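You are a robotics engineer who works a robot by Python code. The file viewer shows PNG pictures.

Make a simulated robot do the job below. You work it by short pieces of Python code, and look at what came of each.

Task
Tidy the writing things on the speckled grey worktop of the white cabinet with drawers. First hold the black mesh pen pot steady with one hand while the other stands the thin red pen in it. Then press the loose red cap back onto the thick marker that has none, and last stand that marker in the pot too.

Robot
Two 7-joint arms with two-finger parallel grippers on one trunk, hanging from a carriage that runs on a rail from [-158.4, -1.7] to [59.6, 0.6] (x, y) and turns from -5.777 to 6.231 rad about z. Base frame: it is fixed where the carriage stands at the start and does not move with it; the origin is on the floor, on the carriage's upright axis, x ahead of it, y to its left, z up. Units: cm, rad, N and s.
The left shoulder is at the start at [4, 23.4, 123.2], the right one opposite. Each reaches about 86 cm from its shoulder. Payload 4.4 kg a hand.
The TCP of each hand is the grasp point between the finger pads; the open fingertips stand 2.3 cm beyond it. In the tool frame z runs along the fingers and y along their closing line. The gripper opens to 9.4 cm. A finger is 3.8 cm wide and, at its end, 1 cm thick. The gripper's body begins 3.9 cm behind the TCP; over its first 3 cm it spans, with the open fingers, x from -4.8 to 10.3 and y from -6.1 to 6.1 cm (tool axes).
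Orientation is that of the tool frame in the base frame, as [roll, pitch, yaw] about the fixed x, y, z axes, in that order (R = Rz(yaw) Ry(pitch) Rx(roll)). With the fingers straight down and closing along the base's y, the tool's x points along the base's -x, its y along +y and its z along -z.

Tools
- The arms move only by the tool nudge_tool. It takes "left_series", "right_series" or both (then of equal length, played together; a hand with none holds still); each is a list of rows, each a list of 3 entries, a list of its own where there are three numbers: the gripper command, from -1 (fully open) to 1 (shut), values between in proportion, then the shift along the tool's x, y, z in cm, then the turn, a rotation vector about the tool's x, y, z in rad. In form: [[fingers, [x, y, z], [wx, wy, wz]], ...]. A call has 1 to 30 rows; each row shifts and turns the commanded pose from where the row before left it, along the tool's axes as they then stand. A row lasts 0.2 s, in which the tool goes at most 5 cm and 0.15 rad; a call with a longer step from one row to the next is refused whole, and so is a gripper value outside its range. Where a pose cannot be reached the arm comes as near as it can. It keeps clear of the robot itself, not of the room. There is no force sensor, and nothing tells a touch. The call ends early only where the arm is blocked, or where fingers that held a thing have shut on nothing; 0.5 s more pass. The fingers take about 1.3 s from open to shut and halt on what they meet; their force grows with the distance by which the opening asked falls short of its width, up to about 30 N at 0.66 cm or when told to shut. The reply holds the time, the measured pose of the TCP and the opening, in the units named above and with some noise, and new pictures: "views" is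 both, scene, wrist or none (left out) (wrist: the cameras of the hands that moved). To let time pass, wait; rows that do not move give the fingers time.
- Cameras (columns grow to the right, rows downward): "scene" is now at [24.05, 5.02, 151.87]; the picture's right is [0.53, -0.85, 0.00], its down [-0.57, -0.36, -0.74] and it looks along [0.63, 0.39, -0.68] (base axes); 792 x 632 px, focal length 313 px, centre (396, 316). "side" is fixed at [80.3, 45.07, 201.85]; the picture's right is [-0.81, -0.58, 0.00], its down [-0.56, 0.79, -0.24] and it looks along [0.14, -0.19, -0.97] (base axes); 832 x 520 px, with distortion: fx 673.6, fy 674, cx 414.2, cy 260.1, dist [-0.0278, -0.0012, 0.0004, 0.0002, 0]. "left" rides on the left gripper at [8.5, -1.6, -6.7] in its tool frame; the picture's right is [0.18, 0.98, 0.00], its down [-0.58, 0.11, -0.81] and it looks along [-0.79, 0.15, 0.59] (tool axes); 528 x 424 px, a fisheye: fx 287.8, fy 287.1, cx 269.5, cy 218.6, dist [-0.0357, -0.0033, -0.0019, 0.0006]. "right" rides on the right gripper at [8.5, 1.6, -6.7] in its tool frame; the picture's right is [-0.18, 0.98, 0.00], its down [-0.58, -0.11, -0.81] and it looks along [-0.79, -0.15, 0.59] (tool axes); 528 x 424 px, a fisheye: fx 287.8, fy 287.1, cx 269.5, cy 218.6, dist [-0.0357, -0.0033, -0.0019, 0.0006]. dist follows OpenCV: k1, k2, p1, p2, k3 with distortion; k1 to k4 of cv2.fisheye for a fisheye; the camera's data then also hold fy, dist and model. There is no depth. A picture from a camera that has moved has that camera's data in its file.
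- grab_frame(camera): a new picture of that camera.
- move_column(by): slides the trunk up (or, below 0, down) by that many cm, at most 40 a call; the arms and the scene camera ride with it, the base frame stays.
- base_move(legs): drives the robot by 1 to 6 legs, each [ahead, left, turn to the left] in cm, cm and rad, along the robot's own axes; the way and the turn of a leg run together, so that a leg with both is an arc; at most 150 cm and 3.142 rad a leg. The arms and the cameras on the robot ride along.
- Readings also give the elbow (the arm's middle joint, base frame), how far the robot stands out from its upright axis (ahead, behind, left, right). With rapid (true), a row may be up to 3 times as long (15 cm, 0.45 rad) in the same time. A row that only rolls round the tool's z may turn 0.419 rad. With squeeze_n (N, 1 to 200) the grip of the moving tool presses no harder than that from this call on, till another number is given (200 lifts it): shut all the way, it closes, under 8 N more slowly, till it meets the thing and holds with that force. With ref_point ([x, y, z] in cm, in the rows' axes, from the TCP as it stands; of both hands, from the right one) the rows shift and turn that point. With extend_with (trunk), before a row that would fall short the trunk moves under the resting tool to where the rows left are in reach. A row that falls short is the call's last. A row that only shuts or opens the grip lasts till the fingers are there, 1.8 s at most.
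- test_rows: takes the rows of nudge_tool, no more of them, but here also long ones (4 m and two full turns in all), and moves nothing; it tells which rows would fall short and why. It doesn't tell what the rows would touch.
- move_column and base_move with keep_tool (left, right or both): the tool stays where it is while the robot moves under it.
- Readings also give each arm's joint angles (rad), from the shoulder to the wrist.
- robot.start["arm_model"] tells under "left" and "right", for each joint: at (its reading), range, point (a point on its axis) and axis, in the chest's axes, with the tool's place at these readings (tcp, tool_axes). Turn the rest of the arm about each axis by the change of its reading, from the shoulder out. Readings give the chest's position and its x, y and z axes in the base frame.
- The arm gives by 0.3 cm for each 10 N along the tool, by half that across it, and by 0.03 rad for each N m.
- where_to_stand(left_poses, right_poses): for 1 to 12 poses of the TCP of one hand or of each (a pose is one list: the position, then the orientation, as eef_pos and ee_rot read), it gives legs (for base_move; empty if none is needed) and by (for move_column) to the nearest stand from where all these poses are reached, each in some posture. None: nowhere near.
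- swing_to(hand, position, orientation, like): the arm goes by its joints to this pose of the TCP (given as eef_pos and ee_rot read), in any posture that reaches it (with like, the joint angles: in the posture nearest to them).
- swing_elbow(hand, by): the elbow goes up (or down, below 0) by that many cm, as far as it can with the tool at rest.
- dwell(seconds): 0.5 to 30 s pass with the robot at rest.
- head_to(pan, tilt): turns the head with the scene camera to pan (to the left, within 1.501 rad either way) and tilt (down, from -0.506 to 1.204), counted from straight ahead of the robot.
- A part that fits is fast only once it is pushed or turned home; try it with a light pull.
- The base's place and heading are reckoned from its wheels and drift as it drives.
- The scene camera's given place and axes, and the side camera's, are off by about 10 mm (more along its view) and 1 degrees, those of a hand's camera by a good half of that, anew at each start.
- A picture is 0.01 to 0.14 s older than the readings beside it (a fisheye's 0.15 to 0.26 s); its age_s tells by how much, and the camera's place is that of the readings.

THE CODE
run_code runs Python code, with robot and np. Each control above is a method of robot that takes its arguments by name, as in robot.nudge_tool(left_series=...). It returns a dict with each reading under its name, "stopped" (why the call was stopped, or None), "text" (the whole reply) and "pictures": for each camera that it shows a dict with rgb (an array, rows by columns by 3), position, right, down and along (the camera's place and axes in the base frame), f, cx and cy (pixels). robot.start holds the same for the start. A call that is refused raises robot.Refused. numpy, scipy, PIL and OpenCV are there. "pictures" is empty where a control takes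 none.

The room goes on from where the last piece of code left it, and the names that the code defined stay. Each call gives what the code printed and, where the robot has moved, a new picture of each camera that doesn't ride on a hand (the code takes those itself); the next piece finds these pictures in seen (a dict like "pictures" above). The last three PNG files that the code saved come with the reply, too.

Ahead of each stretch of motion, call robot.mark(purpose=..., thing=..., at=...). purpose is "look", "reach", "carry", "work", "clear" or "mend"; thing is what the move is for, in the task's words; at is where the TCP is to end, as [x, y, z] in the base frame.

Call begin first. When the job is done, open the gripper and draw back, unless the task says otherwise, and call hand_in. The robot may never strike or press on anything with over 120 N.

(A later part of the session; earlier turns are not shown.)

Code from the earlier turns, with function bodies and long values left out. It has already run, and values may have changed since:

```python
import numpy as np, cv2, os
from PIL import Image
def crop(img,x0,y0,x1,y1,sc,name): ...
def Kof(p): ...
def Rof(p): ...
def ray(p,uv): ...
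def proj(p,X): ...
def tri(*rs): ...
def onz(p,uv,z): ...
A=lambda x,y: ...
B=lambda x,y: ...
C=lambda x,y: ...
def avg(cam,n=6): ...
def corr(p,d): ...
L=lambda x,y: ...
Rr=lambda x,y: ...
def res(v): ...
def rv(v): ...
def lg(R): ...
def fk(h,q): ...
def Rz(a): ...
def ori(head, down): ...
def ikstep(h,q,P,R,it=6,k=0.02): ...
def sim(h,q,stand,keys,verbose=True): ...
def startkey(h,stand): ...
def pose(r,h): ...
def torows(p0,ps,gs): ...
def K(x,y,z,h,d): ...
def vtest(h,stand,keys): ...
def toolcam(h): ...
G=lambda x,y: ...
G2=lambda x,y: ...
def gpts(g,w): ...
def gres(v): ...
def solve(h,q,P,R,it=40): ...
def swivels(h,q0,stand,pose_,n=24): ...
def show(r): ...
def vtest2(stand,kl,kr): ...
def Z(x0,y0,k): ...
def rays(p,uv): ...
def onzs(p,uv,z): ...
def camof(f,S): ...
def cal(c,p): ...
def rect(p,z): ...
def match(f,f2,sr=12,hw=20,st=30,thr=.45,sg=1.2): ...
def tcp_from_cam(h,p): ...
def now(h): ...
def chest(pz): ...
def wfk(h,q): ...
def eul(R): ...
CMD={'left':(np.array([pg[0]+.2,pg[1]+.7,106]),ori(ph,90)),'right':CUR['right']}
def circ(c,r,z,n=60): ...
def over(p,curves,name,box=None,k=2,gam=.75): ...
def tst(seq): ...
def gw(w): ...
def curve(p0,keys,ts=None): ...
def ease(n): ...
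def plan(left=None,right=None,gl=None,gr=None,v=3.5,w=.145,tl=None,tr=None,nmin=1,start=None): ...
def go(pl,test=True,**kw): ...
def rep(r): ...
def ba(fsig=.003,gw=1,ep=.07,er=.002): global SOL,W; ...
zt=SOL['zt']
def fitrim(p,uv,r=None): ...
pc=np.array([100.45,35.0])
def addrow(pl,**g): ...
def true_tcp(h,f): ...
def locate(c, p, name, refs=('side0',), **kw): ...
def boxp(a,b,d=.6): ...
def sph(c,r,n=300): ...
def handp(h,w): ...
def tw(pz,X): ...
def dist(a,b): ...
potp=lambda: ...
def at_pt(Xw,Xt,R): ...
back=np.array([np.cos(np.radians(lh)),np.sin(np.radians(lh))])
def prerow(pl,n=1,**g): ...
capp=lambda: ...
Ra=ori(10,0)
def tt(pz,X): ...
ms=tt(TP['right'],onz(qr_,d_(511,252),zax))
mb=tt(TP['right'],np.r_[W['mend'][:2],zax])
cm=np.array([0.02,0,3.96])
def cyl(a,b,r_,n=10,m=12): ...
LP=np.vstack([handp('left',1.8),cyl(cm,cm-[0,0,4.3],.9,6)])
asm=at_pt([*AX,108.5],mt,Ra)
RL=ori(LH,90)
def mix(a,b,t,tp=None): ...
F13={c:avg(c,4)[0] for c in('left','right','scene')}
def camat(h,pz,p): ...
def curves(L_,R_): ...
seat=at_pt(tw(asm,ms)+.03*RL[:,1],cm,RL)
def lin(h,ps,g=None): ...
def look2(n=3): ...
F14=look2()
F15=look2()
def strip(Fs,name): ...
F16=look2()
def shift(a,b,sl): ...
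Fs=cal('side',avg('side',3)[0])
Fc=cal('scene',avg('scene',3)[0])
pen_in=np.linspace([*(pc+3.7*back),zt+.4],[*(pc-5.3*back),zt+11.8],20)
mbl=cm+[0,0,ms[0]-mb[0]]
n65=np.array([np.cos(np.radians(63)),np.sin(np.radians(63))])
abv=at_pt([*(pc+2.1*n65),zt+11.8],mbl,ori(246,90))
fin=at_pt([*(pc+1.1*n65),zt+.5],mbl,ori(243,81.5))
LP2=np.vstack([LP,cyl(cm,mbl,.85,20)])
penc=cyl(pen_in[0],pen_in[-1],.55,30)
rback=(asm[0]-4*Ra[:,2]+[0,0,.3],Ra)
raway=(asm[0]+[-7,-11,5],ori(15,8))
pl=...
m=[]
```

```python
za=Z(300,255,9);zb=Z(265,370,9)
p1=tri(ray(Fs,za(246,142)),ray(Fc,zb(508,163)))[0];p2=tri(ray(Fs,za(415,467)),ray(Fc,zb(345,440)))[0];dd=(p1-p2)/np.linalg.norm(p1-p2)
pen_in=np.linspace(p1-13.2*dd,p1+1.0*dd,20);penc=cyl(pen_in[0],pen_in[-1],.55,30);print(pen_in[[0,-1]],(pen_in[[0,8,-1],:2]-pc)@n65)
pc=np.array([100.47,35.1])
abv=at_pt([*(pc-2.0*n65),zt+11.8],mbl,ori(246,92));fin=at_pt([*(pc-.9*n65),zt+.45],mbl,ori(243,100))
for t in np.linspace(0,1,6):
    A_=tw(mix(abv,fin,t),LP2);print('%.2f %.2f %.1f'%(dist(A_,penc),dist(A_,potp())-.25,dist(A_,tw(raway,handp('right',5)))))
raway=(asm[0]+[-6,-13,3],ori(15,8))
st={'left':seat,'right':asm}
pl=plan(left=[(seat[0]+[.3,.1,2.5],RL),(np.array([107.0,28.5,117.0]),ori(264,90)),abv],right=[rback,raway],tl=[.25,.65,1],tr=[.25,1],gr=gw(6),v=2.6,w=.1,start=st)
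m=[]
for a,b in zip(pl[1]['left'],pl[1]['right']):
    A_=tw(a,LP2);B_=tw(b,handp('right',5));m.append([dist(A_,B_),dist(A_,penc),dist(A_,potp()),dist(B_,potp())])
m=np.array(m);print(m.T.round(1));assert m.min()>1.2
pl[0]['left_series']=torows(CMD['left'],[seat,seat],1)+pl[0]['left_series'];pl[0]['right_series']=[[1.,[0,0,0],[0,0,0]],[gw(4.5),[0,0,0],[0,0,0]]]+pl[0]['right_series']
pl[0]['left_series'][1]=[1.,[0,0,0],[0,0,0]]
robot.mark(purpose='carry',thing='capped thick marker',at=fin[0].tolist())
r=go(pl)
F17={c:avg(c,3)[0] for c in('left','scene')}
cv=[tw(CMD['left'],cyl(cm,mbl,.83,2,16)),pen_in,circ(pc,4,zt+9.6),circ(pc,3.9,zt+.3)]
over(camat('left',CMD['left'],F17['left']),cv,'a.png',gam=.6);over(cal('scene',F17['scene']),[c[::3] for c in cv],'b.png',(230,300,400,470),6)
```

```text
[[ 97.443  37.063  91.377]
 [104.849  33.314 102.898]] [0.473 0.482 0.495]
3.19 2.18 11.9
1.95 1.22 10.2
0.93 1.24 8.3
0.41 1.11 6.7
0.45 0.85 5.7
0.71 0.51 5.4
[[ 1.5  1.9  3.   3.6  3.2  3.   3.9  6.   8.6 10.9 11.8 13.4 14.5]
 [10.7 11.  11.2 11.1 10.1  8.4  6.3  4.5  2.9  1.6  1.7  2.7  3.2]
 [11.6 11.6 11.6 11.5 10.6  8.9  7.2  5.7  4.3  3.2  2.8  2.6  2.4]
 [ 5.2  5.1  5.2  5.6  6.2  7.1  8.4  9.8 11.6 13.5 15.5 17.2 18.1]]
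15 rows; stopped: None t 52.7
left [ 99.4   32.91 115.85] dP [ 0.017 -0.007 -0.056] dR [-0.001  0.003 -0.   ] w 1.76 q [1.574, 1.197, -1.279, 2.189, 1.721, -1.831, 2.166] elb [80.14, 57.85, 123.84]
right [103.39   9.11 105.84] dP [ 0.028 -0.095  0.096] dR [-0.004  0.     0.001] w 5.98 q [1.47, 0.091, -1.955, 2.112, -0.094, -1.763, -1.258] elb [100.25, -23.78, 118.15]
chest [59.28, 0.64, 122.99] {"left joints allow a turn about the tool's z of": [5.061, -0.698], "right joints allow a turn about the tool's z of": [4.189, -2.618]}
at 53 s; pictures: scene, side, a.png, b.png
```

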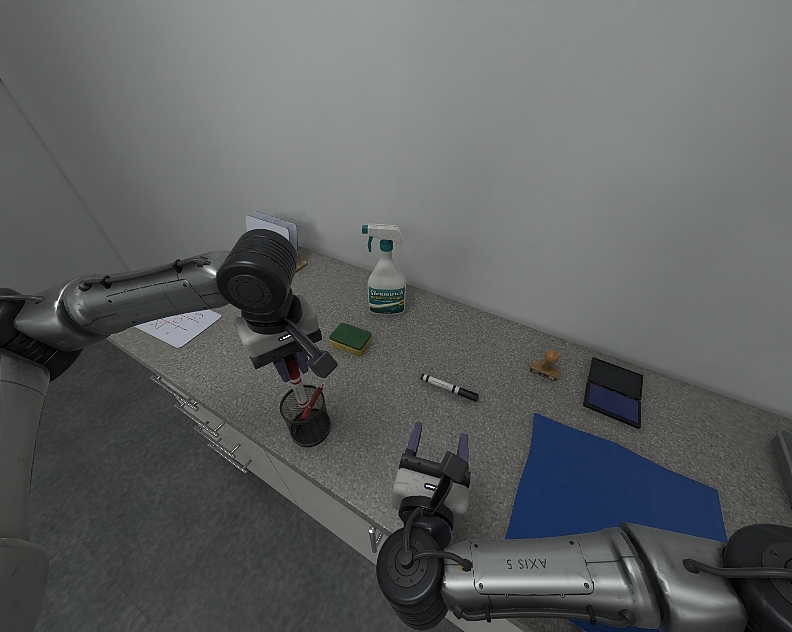

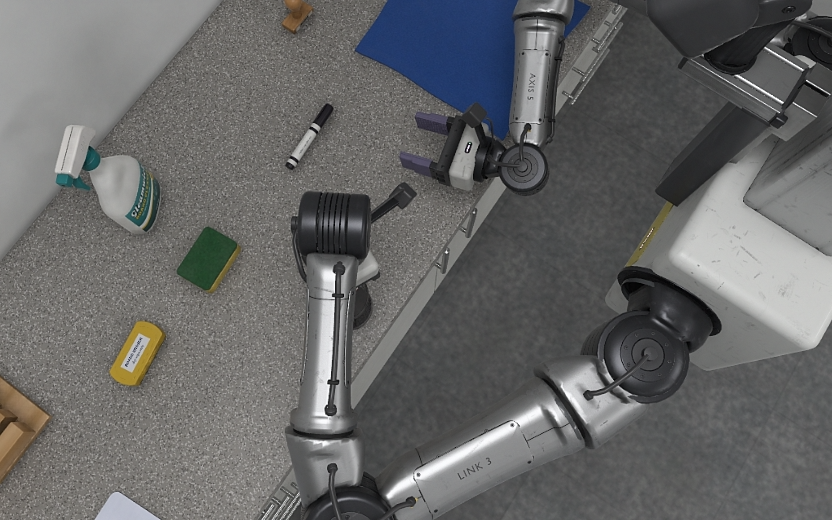

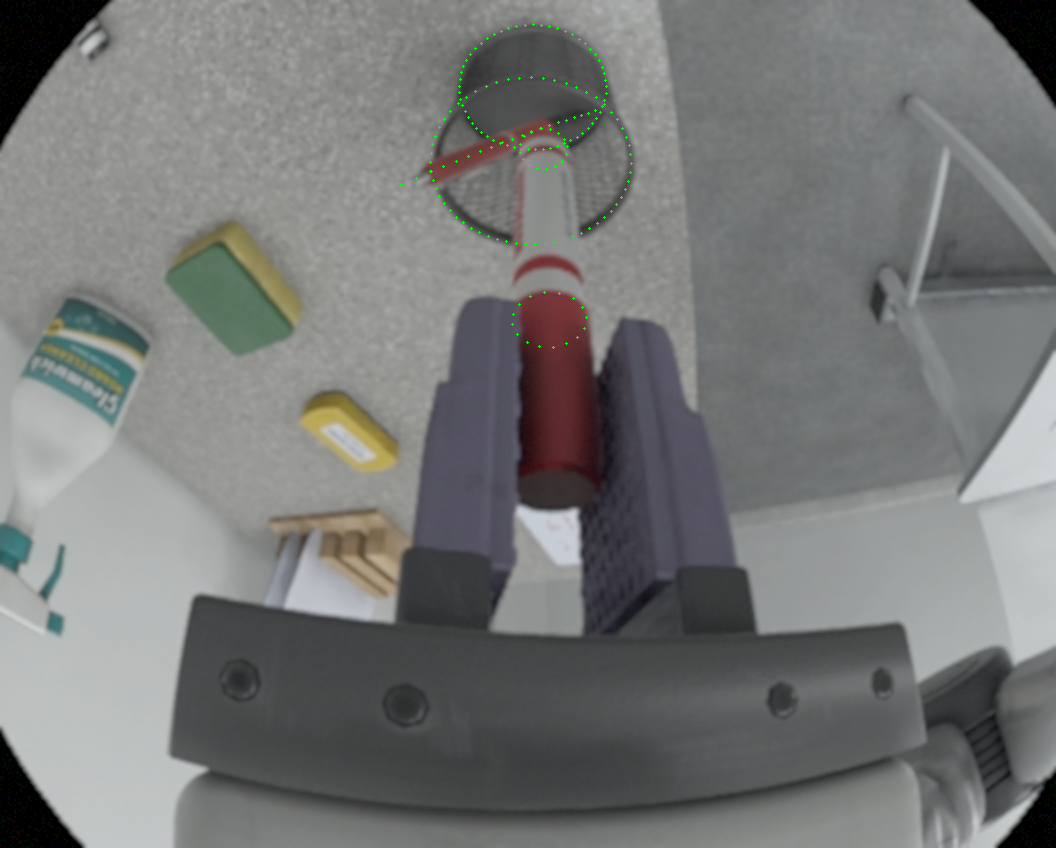

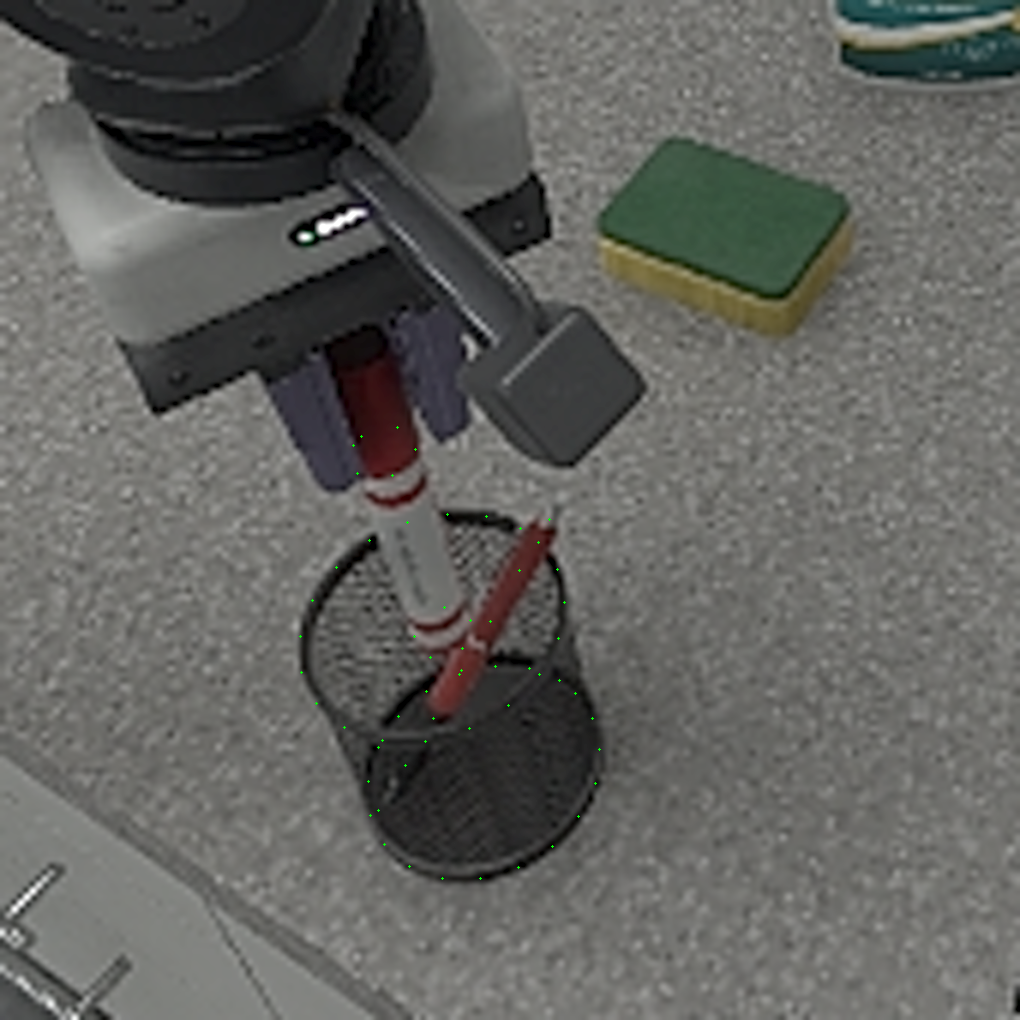

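```python
r=go(plan(left=[fin],v=1.7))
F18={c:avg(c,3)[0] for c in('left','scene')}
cv=[tw(CMD['left'],cyl(cm,mbl,.83,2,16)),pen_in,circ(pc,4,zt+9.6),circ(pc,3.9,zt+.3)]
over(camat('left',CMD['left'],F18['left']),cv,'a.png',gam=.6);over(cal('scene',F18['scene']),[c[::3] for c in cv],'b.png',(230,300,400,470),6)
```

```text
9 rows; stopped: None t 55.1
left [ 99.2   32.29 104.37] dP [0.167 0.01  0.003] dR [-0.002  0.002  0.004] w 1.76 q [1.382, 1.183, -1.443, 2.285, 1.347, -1.682, 2.197] elb [80.59, 57.24, 120.07]
right [103.4    9.16 105.87] dP [ 0.038 -0.045  0.126] dR [-0.004  0.     0.001] w 5.98 q [1.468, 0.089, -1.957, 2.11, -0.096, -1.763, -1.258] elb [100.0, -23.37, 118.08]
chest [59.28, 0.66, 123.02] {"left joints allow a turn about the tool's z of": [5.236, -0.698]}
at 55 s; pictures: scene, side, a.png, b.png
```

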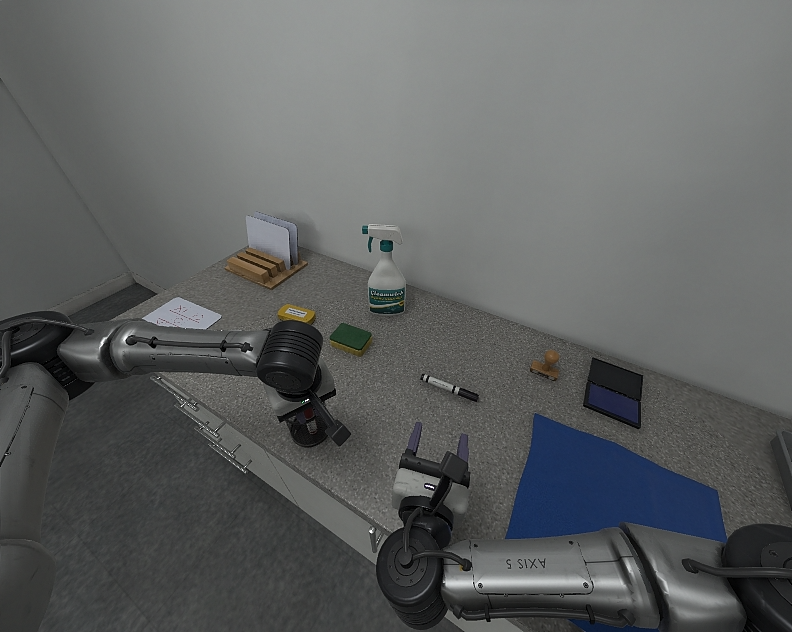

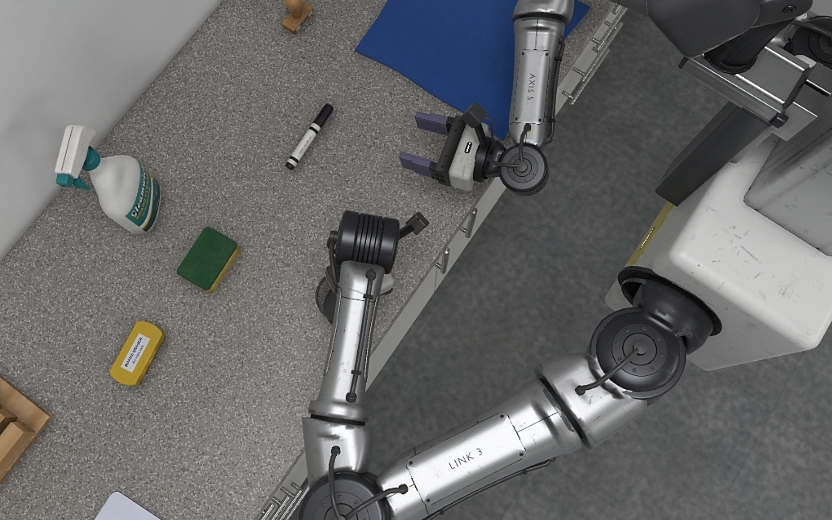

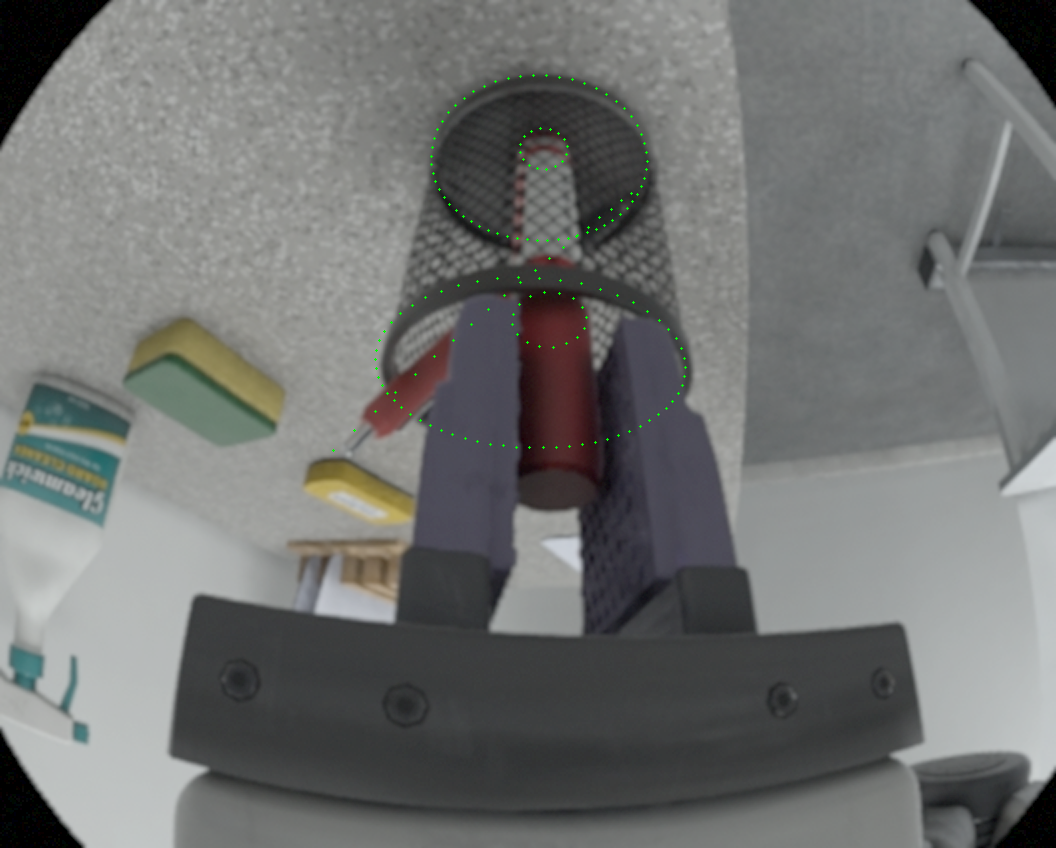

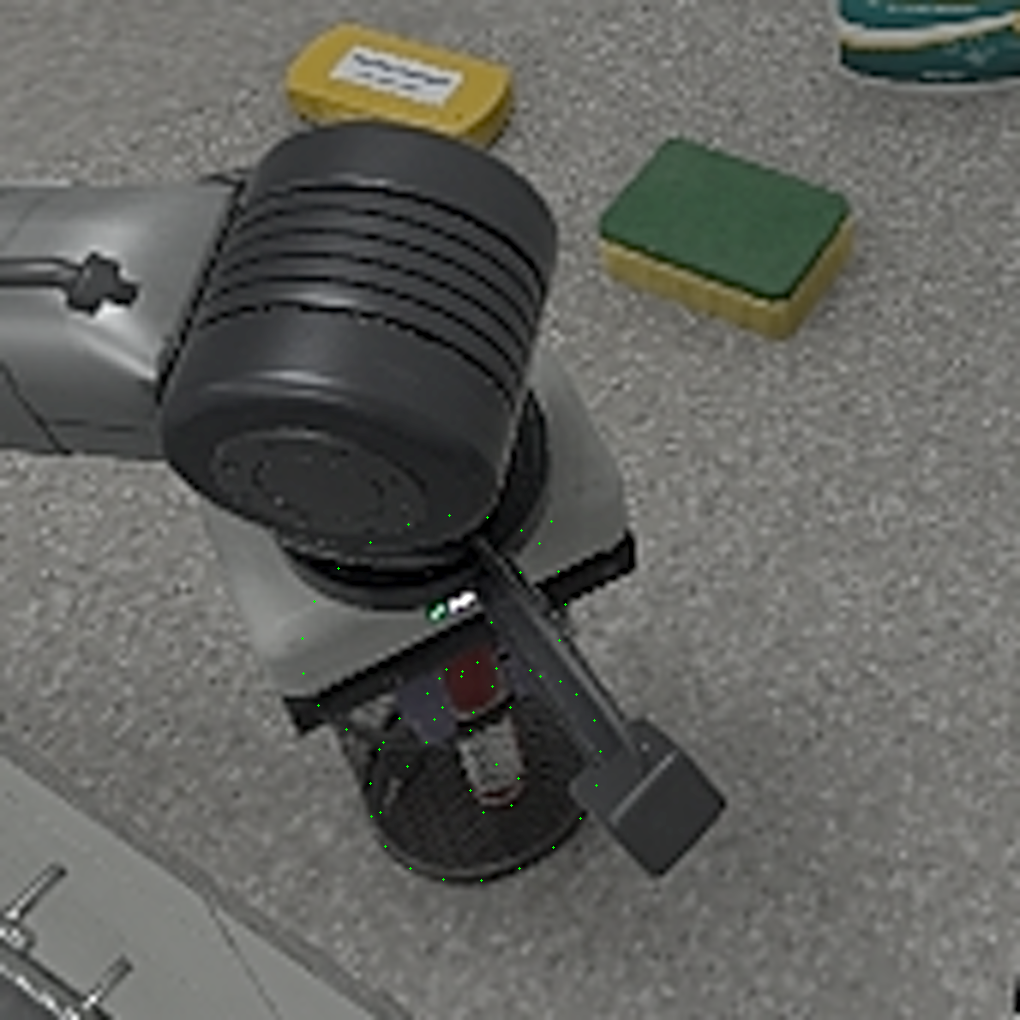

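```python
P,R=CMD['left'];away=K(99,45,118,236,92)
robot.mark(purpose='clear',thing='capped thick marker',at=away[0].tolist())
pl=prerow(plan(left=[(P-5*R[:,2],R),away],gl=lambda t:gw(3.2) if t<.3 else -1,v=2.6),2,left=gw(3.2))
r=go(pl)
F19={c:avg(c,3)[0] for c in('side','scene','right')}
over(cal('side',F19['side']),[],'a.png',(290,240,400,345),8);over(cal('scene',F19['scene']),[],'b.png',(265,370,350,455),10,gam=.6)
over(cal('right',F19['right']),[],'c.png')
```

```text
15 rows; stopped: None t 59.1
left [ 98.94  45.16 117.92] dP [-0.06  0.16 -0.08] dR [0.001 0.003 0.   ] w 9.39 q [1.55, 1.424, -1.21, 2.035, 1.689, -1.878, 1.607] elb [71.89, 60.64, 123.91]
right [103.41   9.15 105.87] dP [ 0.048 -0.055  0.126] dR [-0.004  0.     0.001] w 5.98 q [1.468, 0.089, -1.957, 2.11, -0.096, -1.763, -1.258] elb [100.0, -23.37, 118.08]
chest [59.29, 0.65, 123.02] {"left joints allow a turn about the tool's z of": [4.538, -1.396]}
at 59 s; pictures: scene, side, a.png, b.png, c.png
```

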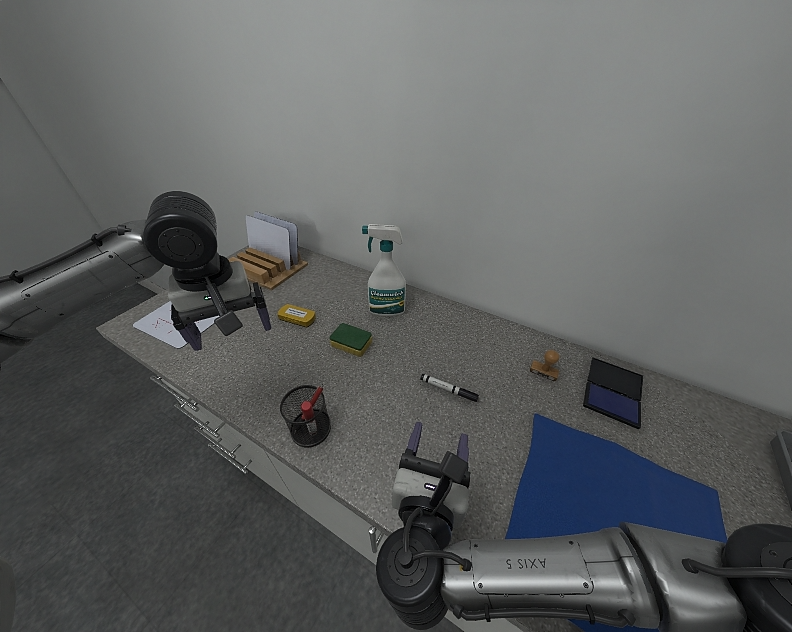

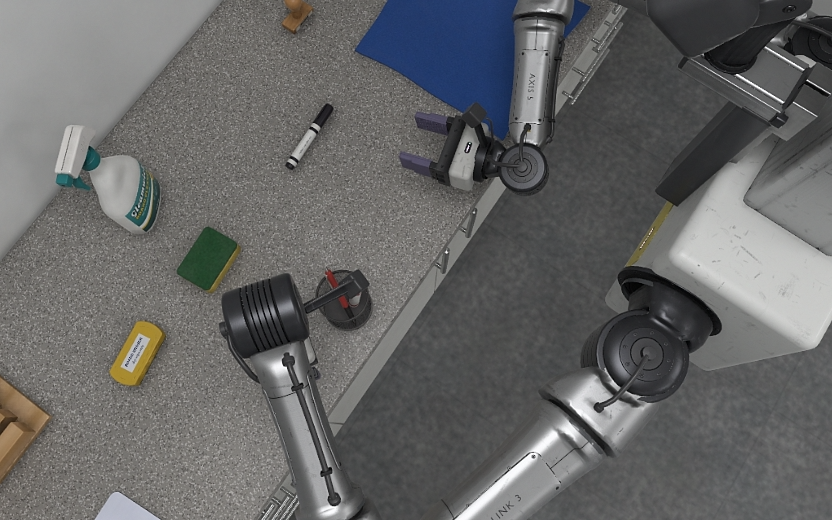

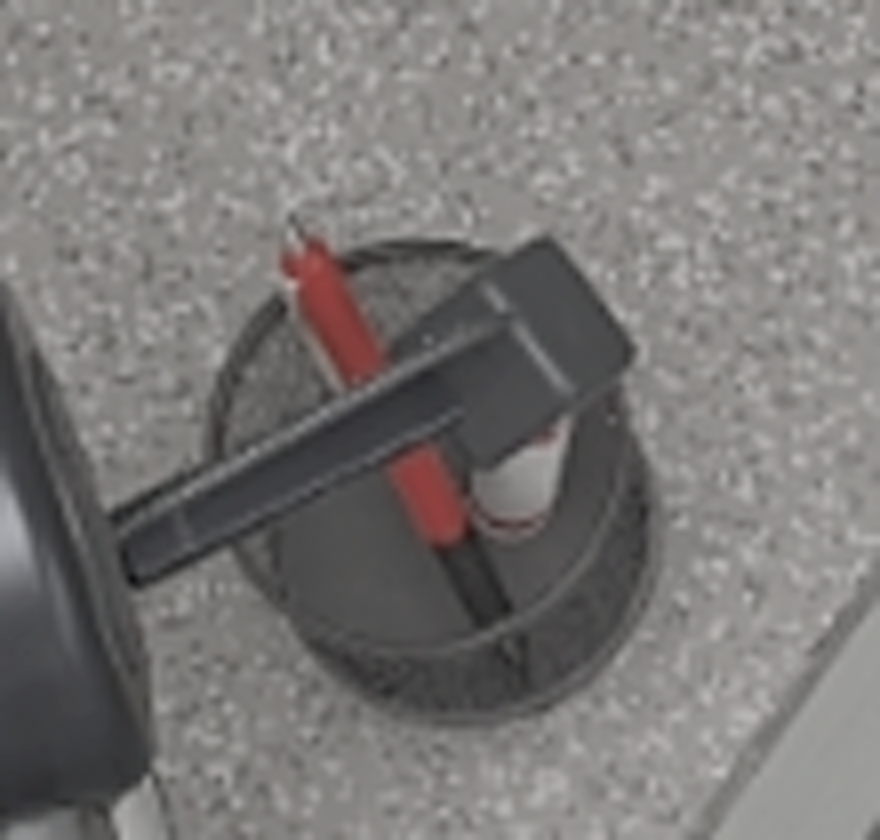

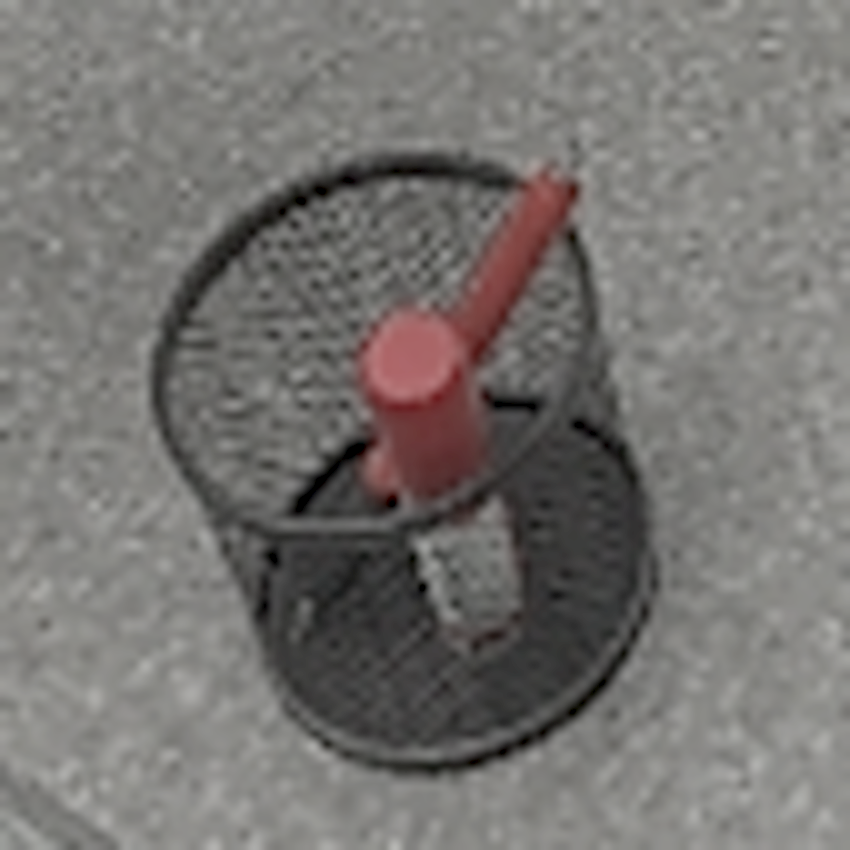

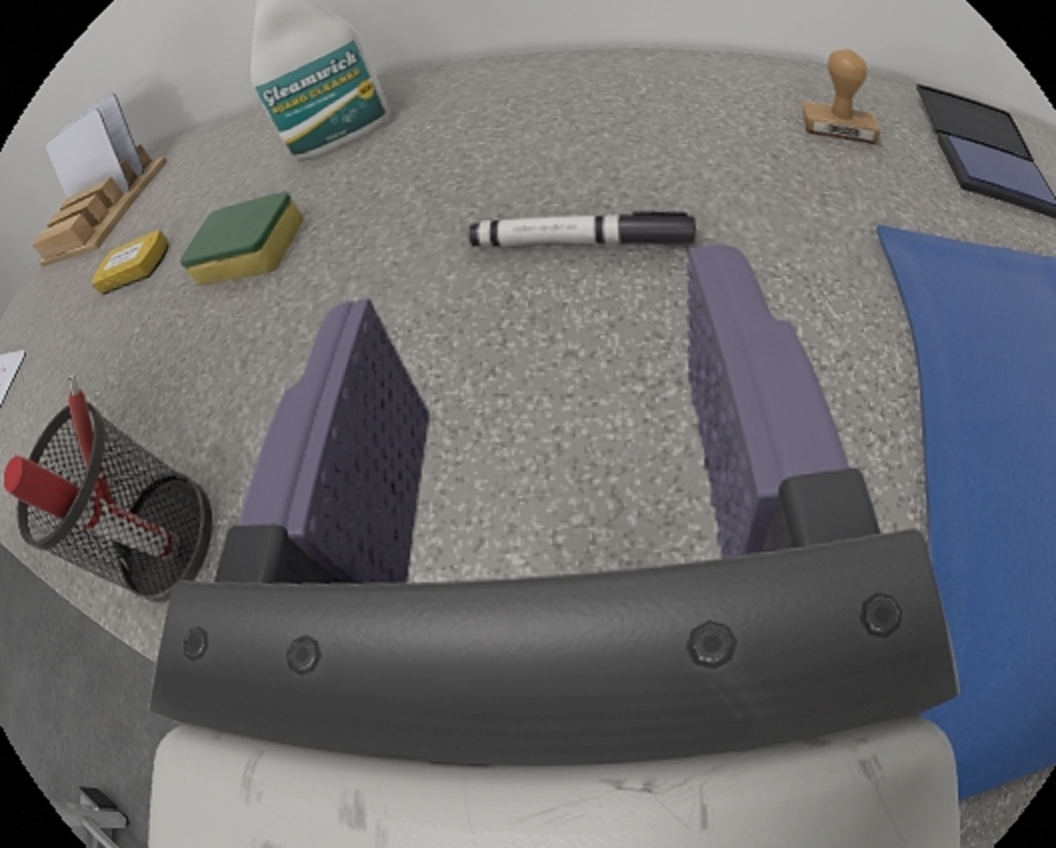

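Request:
hand_in()

```text
Handed in.
```

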